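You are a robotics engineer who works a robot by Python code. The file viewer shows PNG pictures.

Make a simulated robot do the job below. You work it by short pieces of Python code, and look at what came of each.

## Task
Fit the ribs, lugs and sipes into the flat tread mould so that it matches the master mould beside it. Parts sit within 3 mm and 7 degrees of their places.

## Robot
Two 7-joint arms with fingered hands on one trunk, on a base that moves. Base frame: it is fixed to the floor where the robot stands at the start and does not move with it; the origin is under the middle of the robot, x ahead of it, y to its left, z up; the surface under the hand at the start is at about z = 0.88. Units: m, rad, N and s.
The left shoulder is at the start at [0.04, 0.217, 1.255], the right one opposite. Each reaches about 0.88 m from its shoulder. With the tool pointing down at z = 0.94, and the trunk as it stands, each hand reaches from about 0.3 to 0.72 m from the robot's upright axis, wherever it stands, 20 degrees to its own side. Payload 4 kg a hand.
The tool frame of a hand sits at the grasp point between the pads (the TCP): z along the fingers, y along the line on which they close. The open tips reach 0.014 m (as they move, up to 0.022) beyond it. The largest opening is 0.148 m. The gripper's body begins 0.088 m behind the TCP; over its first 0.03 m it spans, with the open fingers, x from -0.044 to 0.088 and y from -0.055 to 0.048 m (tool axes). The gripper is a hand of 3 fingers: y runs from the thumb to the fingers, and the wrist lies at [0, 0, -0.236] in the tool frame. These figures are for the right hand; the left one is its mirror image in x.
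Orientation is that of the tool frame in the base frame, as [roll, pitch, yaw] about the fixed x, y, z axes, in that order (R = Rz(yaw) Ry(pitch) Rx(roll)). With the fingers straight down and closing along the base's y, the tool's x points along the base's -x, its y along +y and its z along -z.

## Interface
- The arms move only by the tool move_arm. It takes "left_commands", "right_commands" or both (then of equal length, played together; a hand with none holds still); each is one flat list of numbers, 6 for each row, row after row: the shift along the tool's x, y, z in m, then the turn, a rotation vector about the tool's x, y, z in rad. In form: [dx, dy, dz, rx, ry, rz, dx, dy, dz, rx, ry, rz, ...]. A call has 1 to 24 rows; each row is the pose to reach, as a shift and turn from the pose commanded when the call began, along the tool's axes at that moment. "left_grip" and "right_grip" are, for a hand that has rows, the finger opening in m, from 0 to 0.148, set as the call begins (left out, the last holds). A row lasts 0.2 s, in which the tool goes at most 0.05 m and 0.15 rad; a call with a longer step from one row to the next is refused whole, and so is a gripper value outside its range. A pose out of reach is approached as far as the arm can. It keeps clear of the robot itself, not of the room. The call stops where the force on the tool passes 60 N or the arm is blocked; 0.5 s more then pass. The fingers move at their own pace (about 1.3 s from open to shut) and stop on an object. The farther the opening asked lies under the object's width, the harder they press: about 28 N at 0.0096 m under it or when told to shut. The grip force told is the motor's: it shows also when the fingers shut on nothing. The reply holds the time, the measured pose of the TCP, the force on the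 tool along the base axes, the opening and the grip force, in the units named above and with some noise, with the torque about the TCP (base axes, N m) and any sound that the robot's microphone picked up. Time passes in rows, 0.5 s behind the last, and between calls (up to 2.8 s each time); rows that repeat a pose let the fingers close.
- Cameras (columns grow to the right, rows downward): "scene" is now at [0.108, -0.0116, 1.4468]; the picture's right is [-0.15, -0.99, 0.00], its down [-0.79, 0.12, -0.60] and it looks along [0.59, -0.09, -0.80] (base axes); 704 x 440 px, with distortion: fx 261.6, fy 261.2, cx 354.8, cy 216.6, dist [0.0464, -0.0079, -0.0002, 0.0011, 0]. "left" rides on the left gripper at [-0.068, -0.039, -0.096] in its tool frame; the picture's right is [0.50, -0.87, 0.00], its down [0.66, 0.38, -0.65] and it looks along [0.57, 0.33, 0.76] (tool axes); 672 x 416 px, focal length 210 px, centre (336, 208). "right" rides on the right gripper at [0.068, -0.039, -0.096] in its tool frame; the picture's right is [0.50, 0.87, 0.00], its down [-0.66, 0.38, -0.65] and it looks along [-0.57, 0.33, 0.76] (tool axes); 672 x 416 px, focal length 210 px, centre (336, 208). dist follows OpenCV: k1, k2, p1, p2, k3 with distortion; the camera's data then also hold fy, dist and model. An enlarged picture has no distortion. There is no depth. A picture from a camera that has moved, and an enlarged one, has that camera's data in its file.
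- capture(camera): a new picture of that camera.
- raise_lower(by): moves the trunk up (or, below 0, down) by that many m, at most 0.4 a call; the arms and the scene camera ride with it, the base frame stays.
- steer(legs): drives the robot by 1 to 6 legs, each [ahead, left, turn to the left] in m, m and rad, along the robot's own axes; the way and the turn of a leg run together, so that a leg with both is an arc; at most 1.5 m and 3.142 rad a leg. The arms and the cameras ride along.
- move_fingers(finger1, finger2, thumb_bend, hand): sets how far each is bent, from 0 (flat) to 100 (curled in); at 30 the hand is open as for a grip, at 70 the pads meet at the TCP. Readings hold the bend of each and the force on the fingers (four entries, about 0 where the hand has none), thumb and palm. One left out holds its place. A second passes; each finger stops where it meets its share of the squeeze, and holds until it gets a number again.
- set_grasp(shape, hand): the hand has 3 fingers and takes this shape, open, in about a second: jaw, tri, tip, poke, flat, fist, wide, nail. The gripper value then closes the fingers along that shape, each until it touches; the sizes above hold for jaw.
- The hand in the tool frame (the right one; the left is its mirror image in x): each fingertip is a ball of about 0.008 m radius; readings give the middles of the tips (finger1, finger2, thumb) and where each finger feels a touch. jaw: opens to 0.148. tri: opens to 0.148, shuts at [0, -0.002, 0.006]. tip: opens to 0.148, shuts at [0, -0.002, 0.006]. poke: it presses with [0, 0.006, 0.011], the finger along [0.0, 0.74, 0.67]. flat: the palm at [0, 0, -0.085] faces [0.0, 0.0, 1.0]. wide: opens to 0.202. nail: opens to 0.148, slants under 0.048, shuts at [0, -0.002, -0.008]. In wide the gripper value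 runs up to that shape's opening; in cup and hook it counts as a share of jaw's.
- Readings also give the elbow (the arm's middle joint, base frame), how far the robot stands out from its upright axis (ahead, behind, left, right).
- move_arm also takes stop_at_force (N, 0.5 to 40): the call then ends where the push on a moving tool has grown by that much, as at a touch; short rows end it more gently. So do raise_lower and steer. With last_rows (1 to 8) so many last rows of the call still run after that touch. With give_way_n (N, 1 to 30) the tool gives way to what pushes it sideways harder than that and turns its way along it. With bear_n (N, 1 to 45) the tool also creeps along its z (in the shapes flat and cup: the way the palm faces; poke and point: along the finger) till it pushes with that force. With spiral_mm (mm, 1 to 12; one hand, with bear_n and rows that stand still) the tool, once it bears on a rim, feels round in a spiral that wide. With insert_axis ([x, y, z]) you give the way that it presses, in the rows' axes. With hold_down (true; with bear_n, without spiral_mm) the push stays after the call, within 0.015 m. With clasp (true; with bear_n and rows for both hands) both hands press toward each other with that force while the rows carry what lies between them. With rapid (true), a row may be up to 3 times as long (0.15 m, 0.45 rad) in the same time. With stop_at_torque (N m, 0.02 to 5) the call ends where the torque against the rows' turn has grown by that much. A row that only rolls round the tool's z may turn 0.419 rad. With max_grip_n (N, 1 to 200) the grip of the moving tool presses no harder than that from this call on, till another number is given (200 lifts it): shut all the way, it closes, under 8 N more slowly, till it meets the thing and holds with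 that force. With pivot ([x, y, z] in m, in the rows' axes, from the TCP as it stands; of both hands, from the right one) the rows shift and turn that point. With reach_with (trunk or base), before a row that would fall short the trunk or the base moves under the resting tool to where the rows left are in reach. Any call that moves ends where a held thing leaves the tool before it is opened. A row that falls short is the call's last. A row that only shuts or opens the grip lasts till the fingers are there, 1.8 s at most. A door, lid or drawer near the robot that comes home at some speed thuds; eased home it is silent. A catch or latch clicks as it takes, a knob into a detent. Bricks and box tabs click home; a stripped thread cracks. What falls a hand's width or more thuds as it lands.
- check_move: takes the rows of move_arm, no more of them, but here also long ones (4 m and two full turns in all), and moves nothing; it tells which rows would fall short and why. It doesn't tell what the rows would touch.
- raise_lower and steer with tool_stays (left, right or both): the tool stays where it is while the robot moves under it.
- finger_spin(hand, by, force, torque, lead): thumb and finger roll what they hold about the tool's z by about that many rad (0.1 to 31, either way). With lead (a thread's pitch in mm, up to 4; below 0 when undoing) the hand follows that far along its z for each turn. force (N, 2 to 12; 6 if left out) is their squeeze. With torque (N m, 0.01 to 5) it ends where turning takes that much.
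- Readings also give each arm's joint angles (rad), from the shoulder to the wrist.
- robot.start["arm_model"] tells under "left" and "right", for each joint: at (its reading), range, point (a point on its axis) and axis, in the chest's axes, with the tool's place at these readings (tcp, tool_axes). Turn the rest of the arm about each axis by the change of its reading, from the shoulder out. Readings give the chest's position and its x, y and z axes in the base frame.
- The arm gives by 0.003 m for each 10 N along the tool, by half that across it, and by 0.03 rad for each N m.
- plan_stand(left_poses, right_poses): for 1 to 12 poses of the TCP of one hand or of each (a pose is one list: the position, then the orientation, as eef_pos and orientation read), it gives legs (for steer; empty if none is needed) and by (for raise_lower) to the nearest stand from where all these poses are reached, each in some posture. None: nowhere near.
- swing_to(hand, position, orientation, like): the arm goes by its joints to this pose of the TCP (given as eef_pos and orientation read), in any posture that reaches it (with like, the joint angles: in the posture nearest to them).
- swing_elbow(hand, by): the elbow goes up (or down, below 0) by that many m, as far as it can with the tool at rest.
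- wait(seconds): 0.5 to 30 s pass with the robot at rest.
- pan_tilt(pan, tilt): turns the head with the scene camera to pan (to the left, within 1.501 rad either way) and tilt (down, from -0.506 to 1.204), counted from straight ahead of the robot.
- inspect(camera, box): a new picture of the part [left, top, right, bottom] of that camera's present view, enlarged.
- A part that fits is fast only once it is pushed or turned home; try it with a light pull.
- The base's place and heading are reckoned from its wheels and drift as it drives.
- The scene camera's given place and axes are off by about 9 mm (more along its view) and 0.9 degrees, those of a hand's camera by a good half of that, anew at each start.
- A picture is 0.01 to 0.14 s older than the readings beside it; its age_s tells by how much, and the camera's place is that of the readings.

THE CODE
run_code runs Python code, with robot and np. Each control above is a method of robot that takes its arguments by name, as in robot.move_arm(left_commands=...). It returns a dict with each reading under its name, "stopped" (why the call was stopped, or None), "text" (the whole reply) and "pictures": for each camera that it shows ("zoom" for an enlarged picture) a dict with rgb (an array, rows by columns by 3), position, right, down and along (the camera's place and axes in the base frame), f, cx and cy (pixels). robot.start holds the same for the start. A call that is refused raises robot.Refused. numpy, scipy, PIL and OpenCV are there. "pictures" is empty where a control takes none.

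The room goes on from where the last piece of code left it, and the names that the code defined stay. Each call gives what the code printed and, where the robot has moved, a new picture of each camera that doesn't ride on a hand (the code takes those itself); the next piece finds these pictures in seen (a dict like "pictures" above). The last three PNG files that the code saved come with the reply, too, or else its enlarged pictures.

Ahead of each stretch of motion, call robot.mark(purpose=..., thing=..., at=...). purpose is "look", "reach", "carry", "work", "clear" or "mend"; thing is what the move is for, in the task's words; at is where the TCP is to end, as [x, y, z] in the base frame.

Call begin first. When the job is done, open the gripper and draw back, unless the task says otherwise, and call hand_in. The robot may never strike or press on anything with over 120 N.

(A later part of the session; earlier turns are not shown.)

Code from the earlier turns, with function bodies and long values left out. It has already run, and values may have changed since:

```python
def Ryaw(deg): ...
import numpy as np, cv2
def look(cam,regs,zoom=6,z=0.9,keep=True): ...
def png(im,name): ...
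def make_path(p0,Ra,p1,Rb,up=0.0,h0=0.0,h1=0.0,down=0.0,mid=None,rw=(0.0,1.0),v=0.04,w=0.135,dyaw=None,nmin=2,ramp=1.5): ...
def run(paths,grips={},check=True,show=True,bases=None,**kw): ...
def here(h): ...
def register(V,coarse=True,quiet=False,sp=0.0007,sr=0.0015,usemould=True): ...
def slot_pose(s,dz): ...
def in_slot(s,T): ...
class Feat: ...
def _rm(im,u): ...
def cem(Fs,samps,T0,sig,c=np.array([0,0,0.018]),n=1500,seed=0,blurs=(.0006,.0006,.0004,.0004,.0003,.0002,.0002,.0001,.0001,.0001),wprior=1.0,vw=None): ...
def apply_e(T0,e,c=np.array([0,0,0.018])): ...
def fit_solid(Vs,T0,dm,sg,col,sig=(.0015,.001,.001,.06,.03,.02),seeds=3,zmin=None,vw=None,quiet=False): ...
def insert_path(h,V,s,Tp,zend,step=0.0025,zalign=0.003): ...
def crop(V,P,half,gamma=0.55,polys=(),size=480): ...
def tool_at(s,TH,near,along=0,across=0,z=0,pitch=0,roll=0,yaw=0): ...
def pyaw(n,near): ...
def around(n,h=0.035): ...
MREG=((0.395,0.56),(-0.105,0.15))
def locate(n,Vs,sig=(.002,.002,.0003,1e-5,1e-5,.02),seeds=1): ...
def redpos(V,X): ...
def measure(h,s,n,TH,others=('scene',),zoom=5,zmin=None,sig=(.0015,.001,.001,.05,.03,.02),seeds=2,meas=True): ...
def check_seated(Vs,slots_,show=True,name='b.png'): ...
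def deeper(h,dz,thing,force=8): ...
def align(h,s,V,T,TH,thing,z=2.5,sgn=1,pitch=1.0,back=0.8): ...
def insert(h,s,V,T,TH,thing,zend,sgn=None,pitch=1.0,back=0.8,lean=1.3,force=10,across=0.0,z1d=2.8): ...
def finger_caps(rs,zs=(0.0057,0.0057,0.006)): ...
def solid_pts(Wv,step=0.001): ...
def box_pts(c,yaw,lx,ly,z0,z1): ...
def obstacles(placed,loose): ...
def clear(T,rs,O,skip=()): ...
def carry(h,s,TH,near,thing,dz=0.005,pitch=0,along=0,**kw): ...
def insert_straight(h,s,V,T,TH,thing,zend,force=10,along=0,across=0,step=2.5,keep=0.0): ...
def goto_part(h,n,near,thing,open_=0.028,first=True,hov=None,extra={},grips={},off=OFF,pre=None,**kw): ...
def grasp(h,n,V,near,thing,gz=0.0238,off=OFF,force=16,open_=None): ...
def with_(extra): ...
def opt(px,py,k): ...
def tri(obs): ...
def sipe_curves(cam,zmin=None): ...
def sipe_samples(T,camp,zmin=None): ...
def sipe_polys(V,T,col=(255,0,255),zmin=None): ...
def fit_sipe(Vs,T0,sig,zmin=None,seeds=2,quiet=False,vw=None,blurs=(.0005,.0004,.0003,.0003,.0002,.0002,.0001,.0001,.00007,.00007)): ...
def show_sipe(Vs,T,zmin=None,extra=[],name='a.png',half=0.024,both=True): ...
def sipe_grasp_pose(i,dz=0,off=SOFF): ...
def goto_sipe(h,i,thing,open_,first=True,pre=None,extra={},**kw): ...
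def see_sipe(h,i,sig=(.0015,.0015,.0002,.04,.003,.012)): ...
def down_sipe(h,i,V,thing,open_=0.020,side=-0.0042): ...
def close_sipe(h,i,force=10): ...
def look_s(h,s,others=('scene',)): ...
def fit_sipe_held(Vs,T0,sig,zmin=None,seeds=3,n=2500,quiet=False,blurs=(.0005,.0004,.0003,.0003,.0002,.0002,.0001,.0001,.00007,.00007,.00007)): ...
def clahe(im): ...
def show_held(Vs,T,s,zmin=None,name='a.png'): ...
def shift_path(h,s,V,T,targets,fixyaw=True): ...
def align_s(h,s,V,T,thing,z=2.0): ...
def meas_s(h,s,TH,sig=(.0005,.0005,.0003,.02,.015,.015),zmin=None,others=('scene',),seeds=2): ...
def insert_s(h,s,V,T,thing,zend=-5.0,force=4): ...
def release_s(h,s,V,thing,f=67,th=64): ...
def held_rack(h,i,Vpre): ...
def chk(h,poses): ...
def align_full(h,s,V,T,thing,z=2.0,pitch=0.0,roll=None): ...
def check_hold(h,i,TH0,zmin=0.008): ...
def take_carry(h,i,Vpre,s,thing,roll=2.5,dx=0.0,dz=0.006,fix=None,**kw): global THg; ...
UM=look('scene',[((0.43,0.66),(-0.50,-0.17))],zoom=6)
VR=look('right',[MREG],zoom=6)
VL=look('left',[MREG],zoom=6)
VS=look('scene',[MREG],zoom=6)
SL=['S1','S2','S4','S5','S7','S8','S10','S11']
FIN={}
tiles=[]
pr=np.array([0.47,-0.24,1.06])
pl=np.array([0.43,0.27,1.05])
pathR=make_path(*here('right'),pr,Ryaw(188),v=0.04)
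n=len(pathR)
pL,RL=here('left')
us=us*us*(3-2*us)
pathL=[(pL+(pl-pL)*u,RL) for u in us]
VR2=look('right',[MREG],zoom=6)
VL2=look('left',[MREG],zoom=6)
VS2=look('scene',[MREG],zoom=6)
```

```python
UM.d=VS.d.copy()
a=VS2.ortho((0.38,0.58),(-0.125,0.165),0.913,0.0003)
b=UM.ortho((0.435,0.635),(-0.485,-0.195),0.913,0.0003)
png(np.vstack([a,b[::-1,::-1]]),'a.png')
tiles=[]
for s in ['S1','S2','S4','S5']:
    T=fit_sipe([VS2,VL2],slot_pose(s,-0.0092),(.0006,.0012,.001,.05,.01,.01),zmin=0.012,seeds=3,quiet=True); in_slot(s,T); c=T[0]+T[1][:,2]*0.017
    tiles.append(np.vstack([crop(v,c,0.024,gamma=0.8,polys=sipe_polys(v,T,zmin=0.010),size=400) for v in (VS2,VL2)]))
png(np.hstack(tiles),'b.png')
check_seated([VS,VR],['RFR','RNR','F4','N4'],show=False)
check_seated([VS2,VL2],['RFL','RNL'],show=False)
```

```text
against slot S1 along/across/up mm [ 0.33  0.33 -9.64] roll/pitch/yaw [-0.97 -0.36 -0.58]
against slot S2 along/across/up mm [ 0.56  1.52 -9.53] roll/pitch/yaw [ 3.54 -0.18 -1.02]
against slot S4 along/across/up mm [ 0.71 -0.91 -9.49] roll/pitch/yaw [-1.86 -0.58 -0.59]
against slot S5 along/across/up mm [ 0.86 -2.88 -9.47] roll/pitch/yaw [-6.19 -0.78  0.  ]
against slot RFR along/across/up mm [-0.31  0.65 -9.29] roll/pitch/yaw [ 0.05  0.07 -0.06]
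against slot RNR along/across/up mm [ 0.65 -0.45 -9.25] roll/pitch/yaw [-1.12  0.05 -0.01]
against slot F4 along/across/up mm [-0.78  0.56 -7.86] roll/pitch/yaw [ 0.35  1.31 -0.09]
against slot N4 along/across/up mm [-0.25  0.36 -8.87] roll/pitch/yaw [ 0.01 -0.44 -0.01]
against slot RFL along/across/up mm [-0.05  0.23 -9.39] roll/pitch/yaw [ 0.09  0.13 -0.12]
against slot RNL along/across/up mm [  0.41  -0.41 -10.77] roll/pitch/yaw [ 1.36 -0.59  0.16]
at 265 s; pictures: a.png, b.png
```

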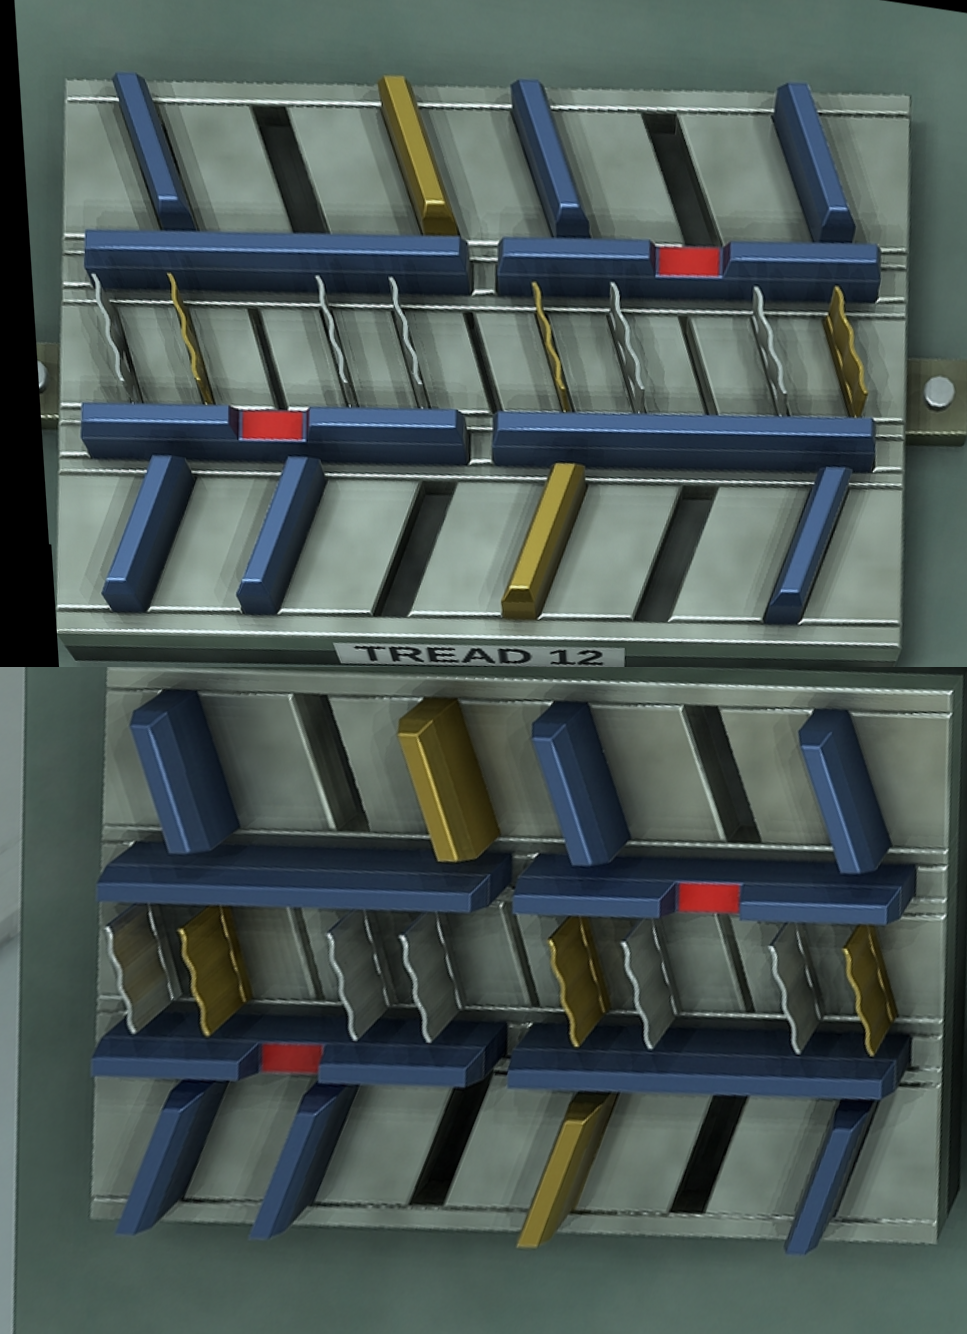

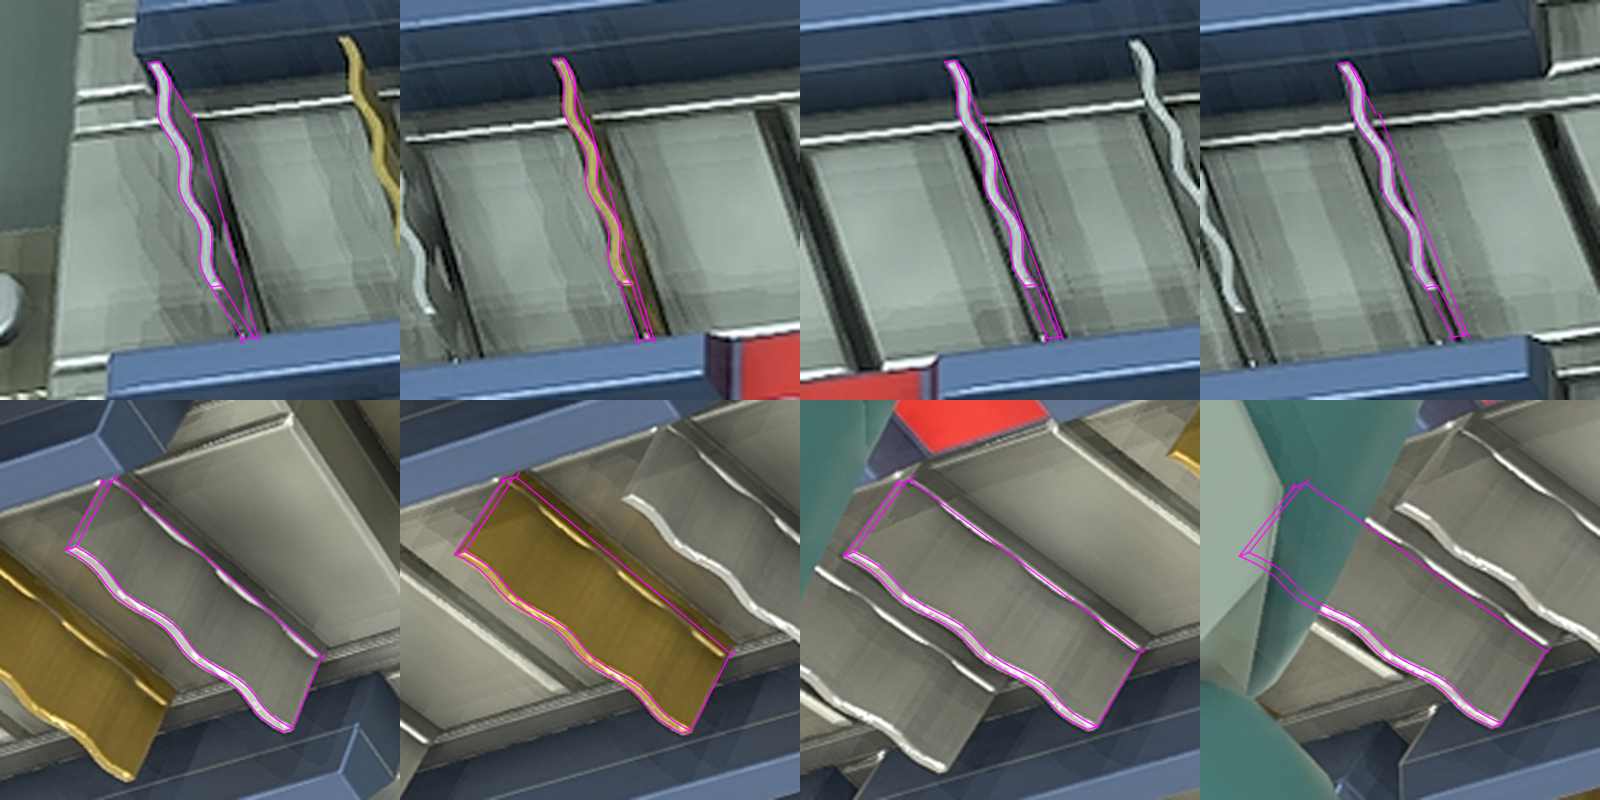

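```python
for s in SL:
    Vs=[VS2,VL2] if s in('S1','S2','S4','S5') else [VS2,VR]
    T=fit_sipe(Vs,slot_pose(s,-0.0092),(.0006,.0012,.001,.03,.01,.01),zmin=0.018,seeds=2,quiet=True)
    p,R=slot_pose(s,-0.0094); top=R.T@(T[0]+T[1][:,2]*0.025-p)-[0,0,0.025]
    print(s,'top edge off (along, across, up) mm',np.round(top*1e3,1))
check_seated([VS2,VL2],['F4'],name='a.png')
check_seated([VS2,VL],['N4','N6','RNL'],name='b.png')
check_seated([VS2,VR],['F6'],name='c.png')
```

```text
S1 top edge off (along, across, up) mm [ 0.2  0.7 -0.3]
S2 top edge off (along, across, up) mm [ 0.5 -0.  -0.2]
S4 top edge off (along, across, up) mm [ 0.5 -0.1 -0.1]
S5 top edge off (along, across, up) mm [ 0.5 -0.1 -0.2]
S7 top edge off (along, across, up) mm [-0.1  1.6  0.8]
S8 top edge off (along, across, up) mm [-0.4  0.   0.7]
S10 top edge off (along, across, up) mm [-0.5  1.5  0.2]
S11 top edge off (along, across, up) mm [-0.7 -0.6  0.1]
against slot F4 along/across/up mm [ 0.1  -0.31 -9.58] roll/pitch/yaw [-0.88  1.19  0.02]
against slot N4 along/across/up mm [-0.11  0.36 -9.51] roll/pitch/yaw [0.26 0.11 0.1 ]
against slot N6 along/across/up mm [ 0.15  0.8  -9.28] roll/pitch/yaw [ 1.71  0.25 -0.49]
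against slot RNL along/across/up mm [ 0.09  0.02 -9.87] roll/pitch/yaw [1.16 0.12 0.11]
against slot F6 along/across/up mm [-0.03 -0.39 -8.57] roll/pitch/yaw [-1.48  0.29 -0.32]
at 265 s; pictures: a.png, b.png, c.png
```

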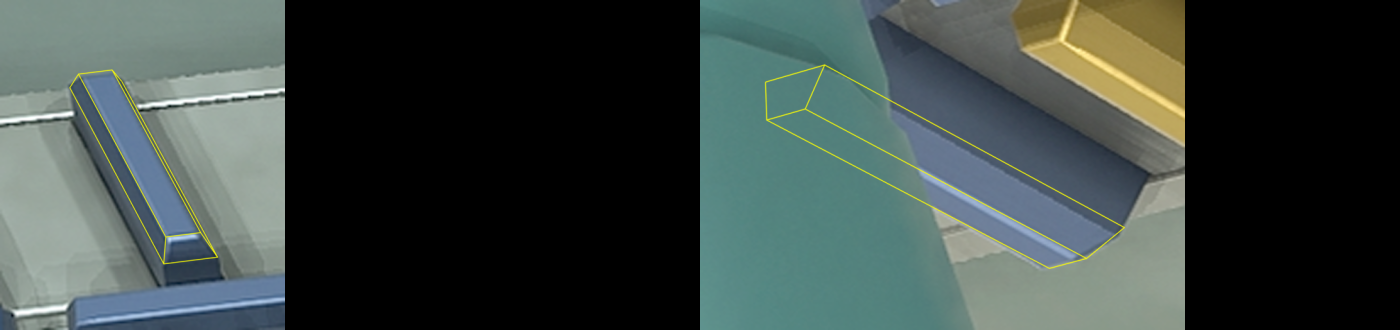

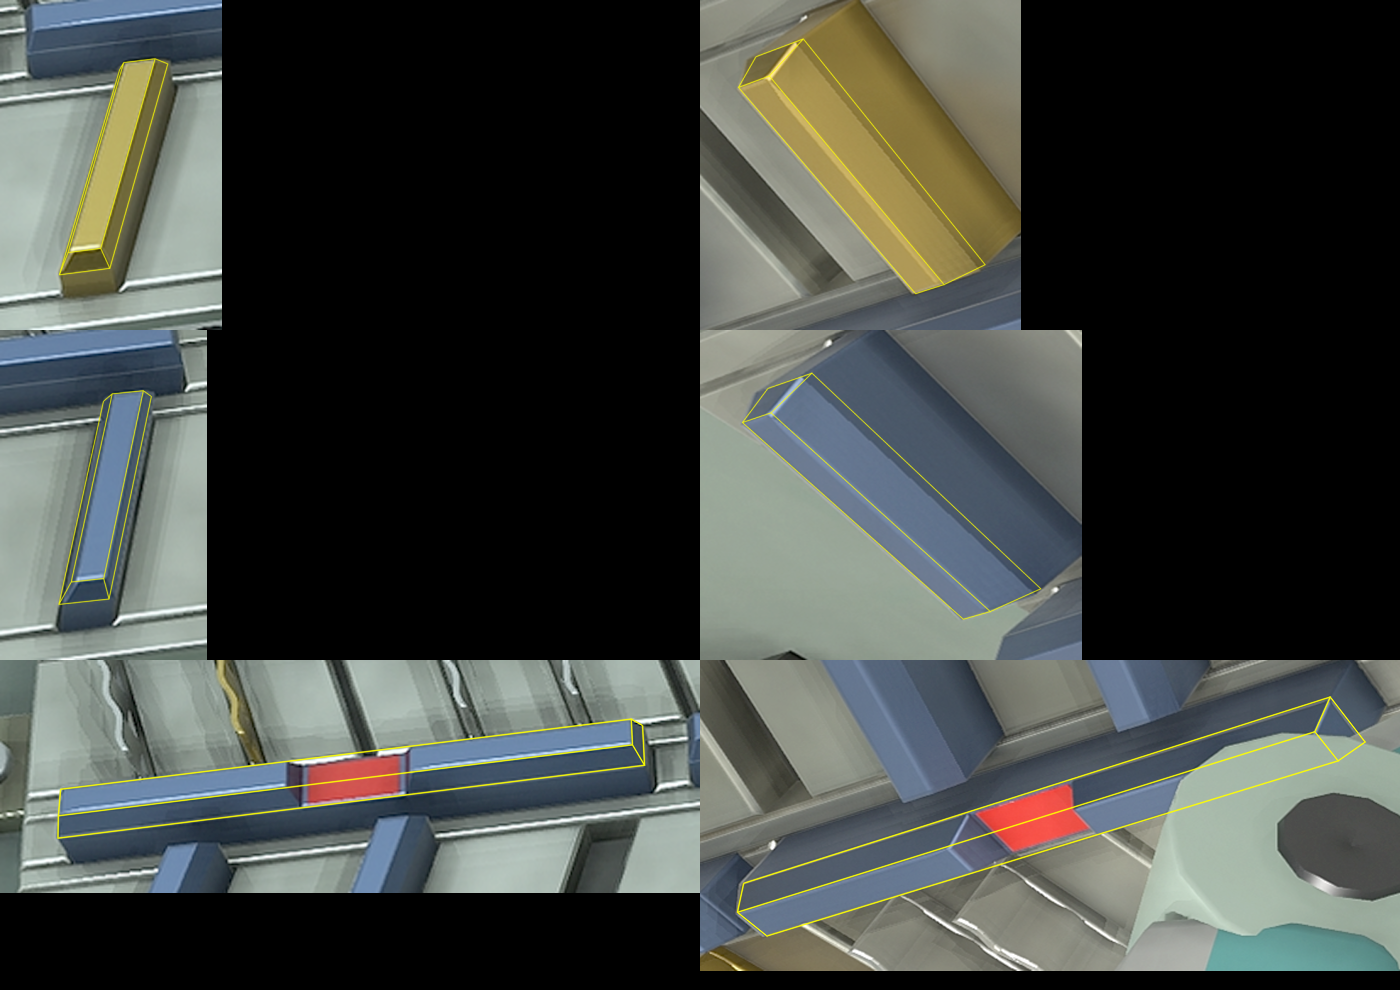

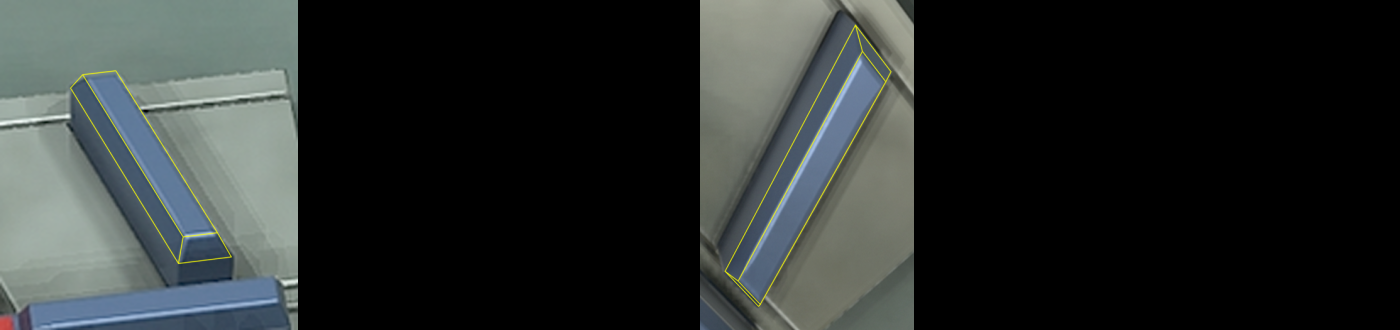

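Request:
hand_in()

```text
Handed in.
```

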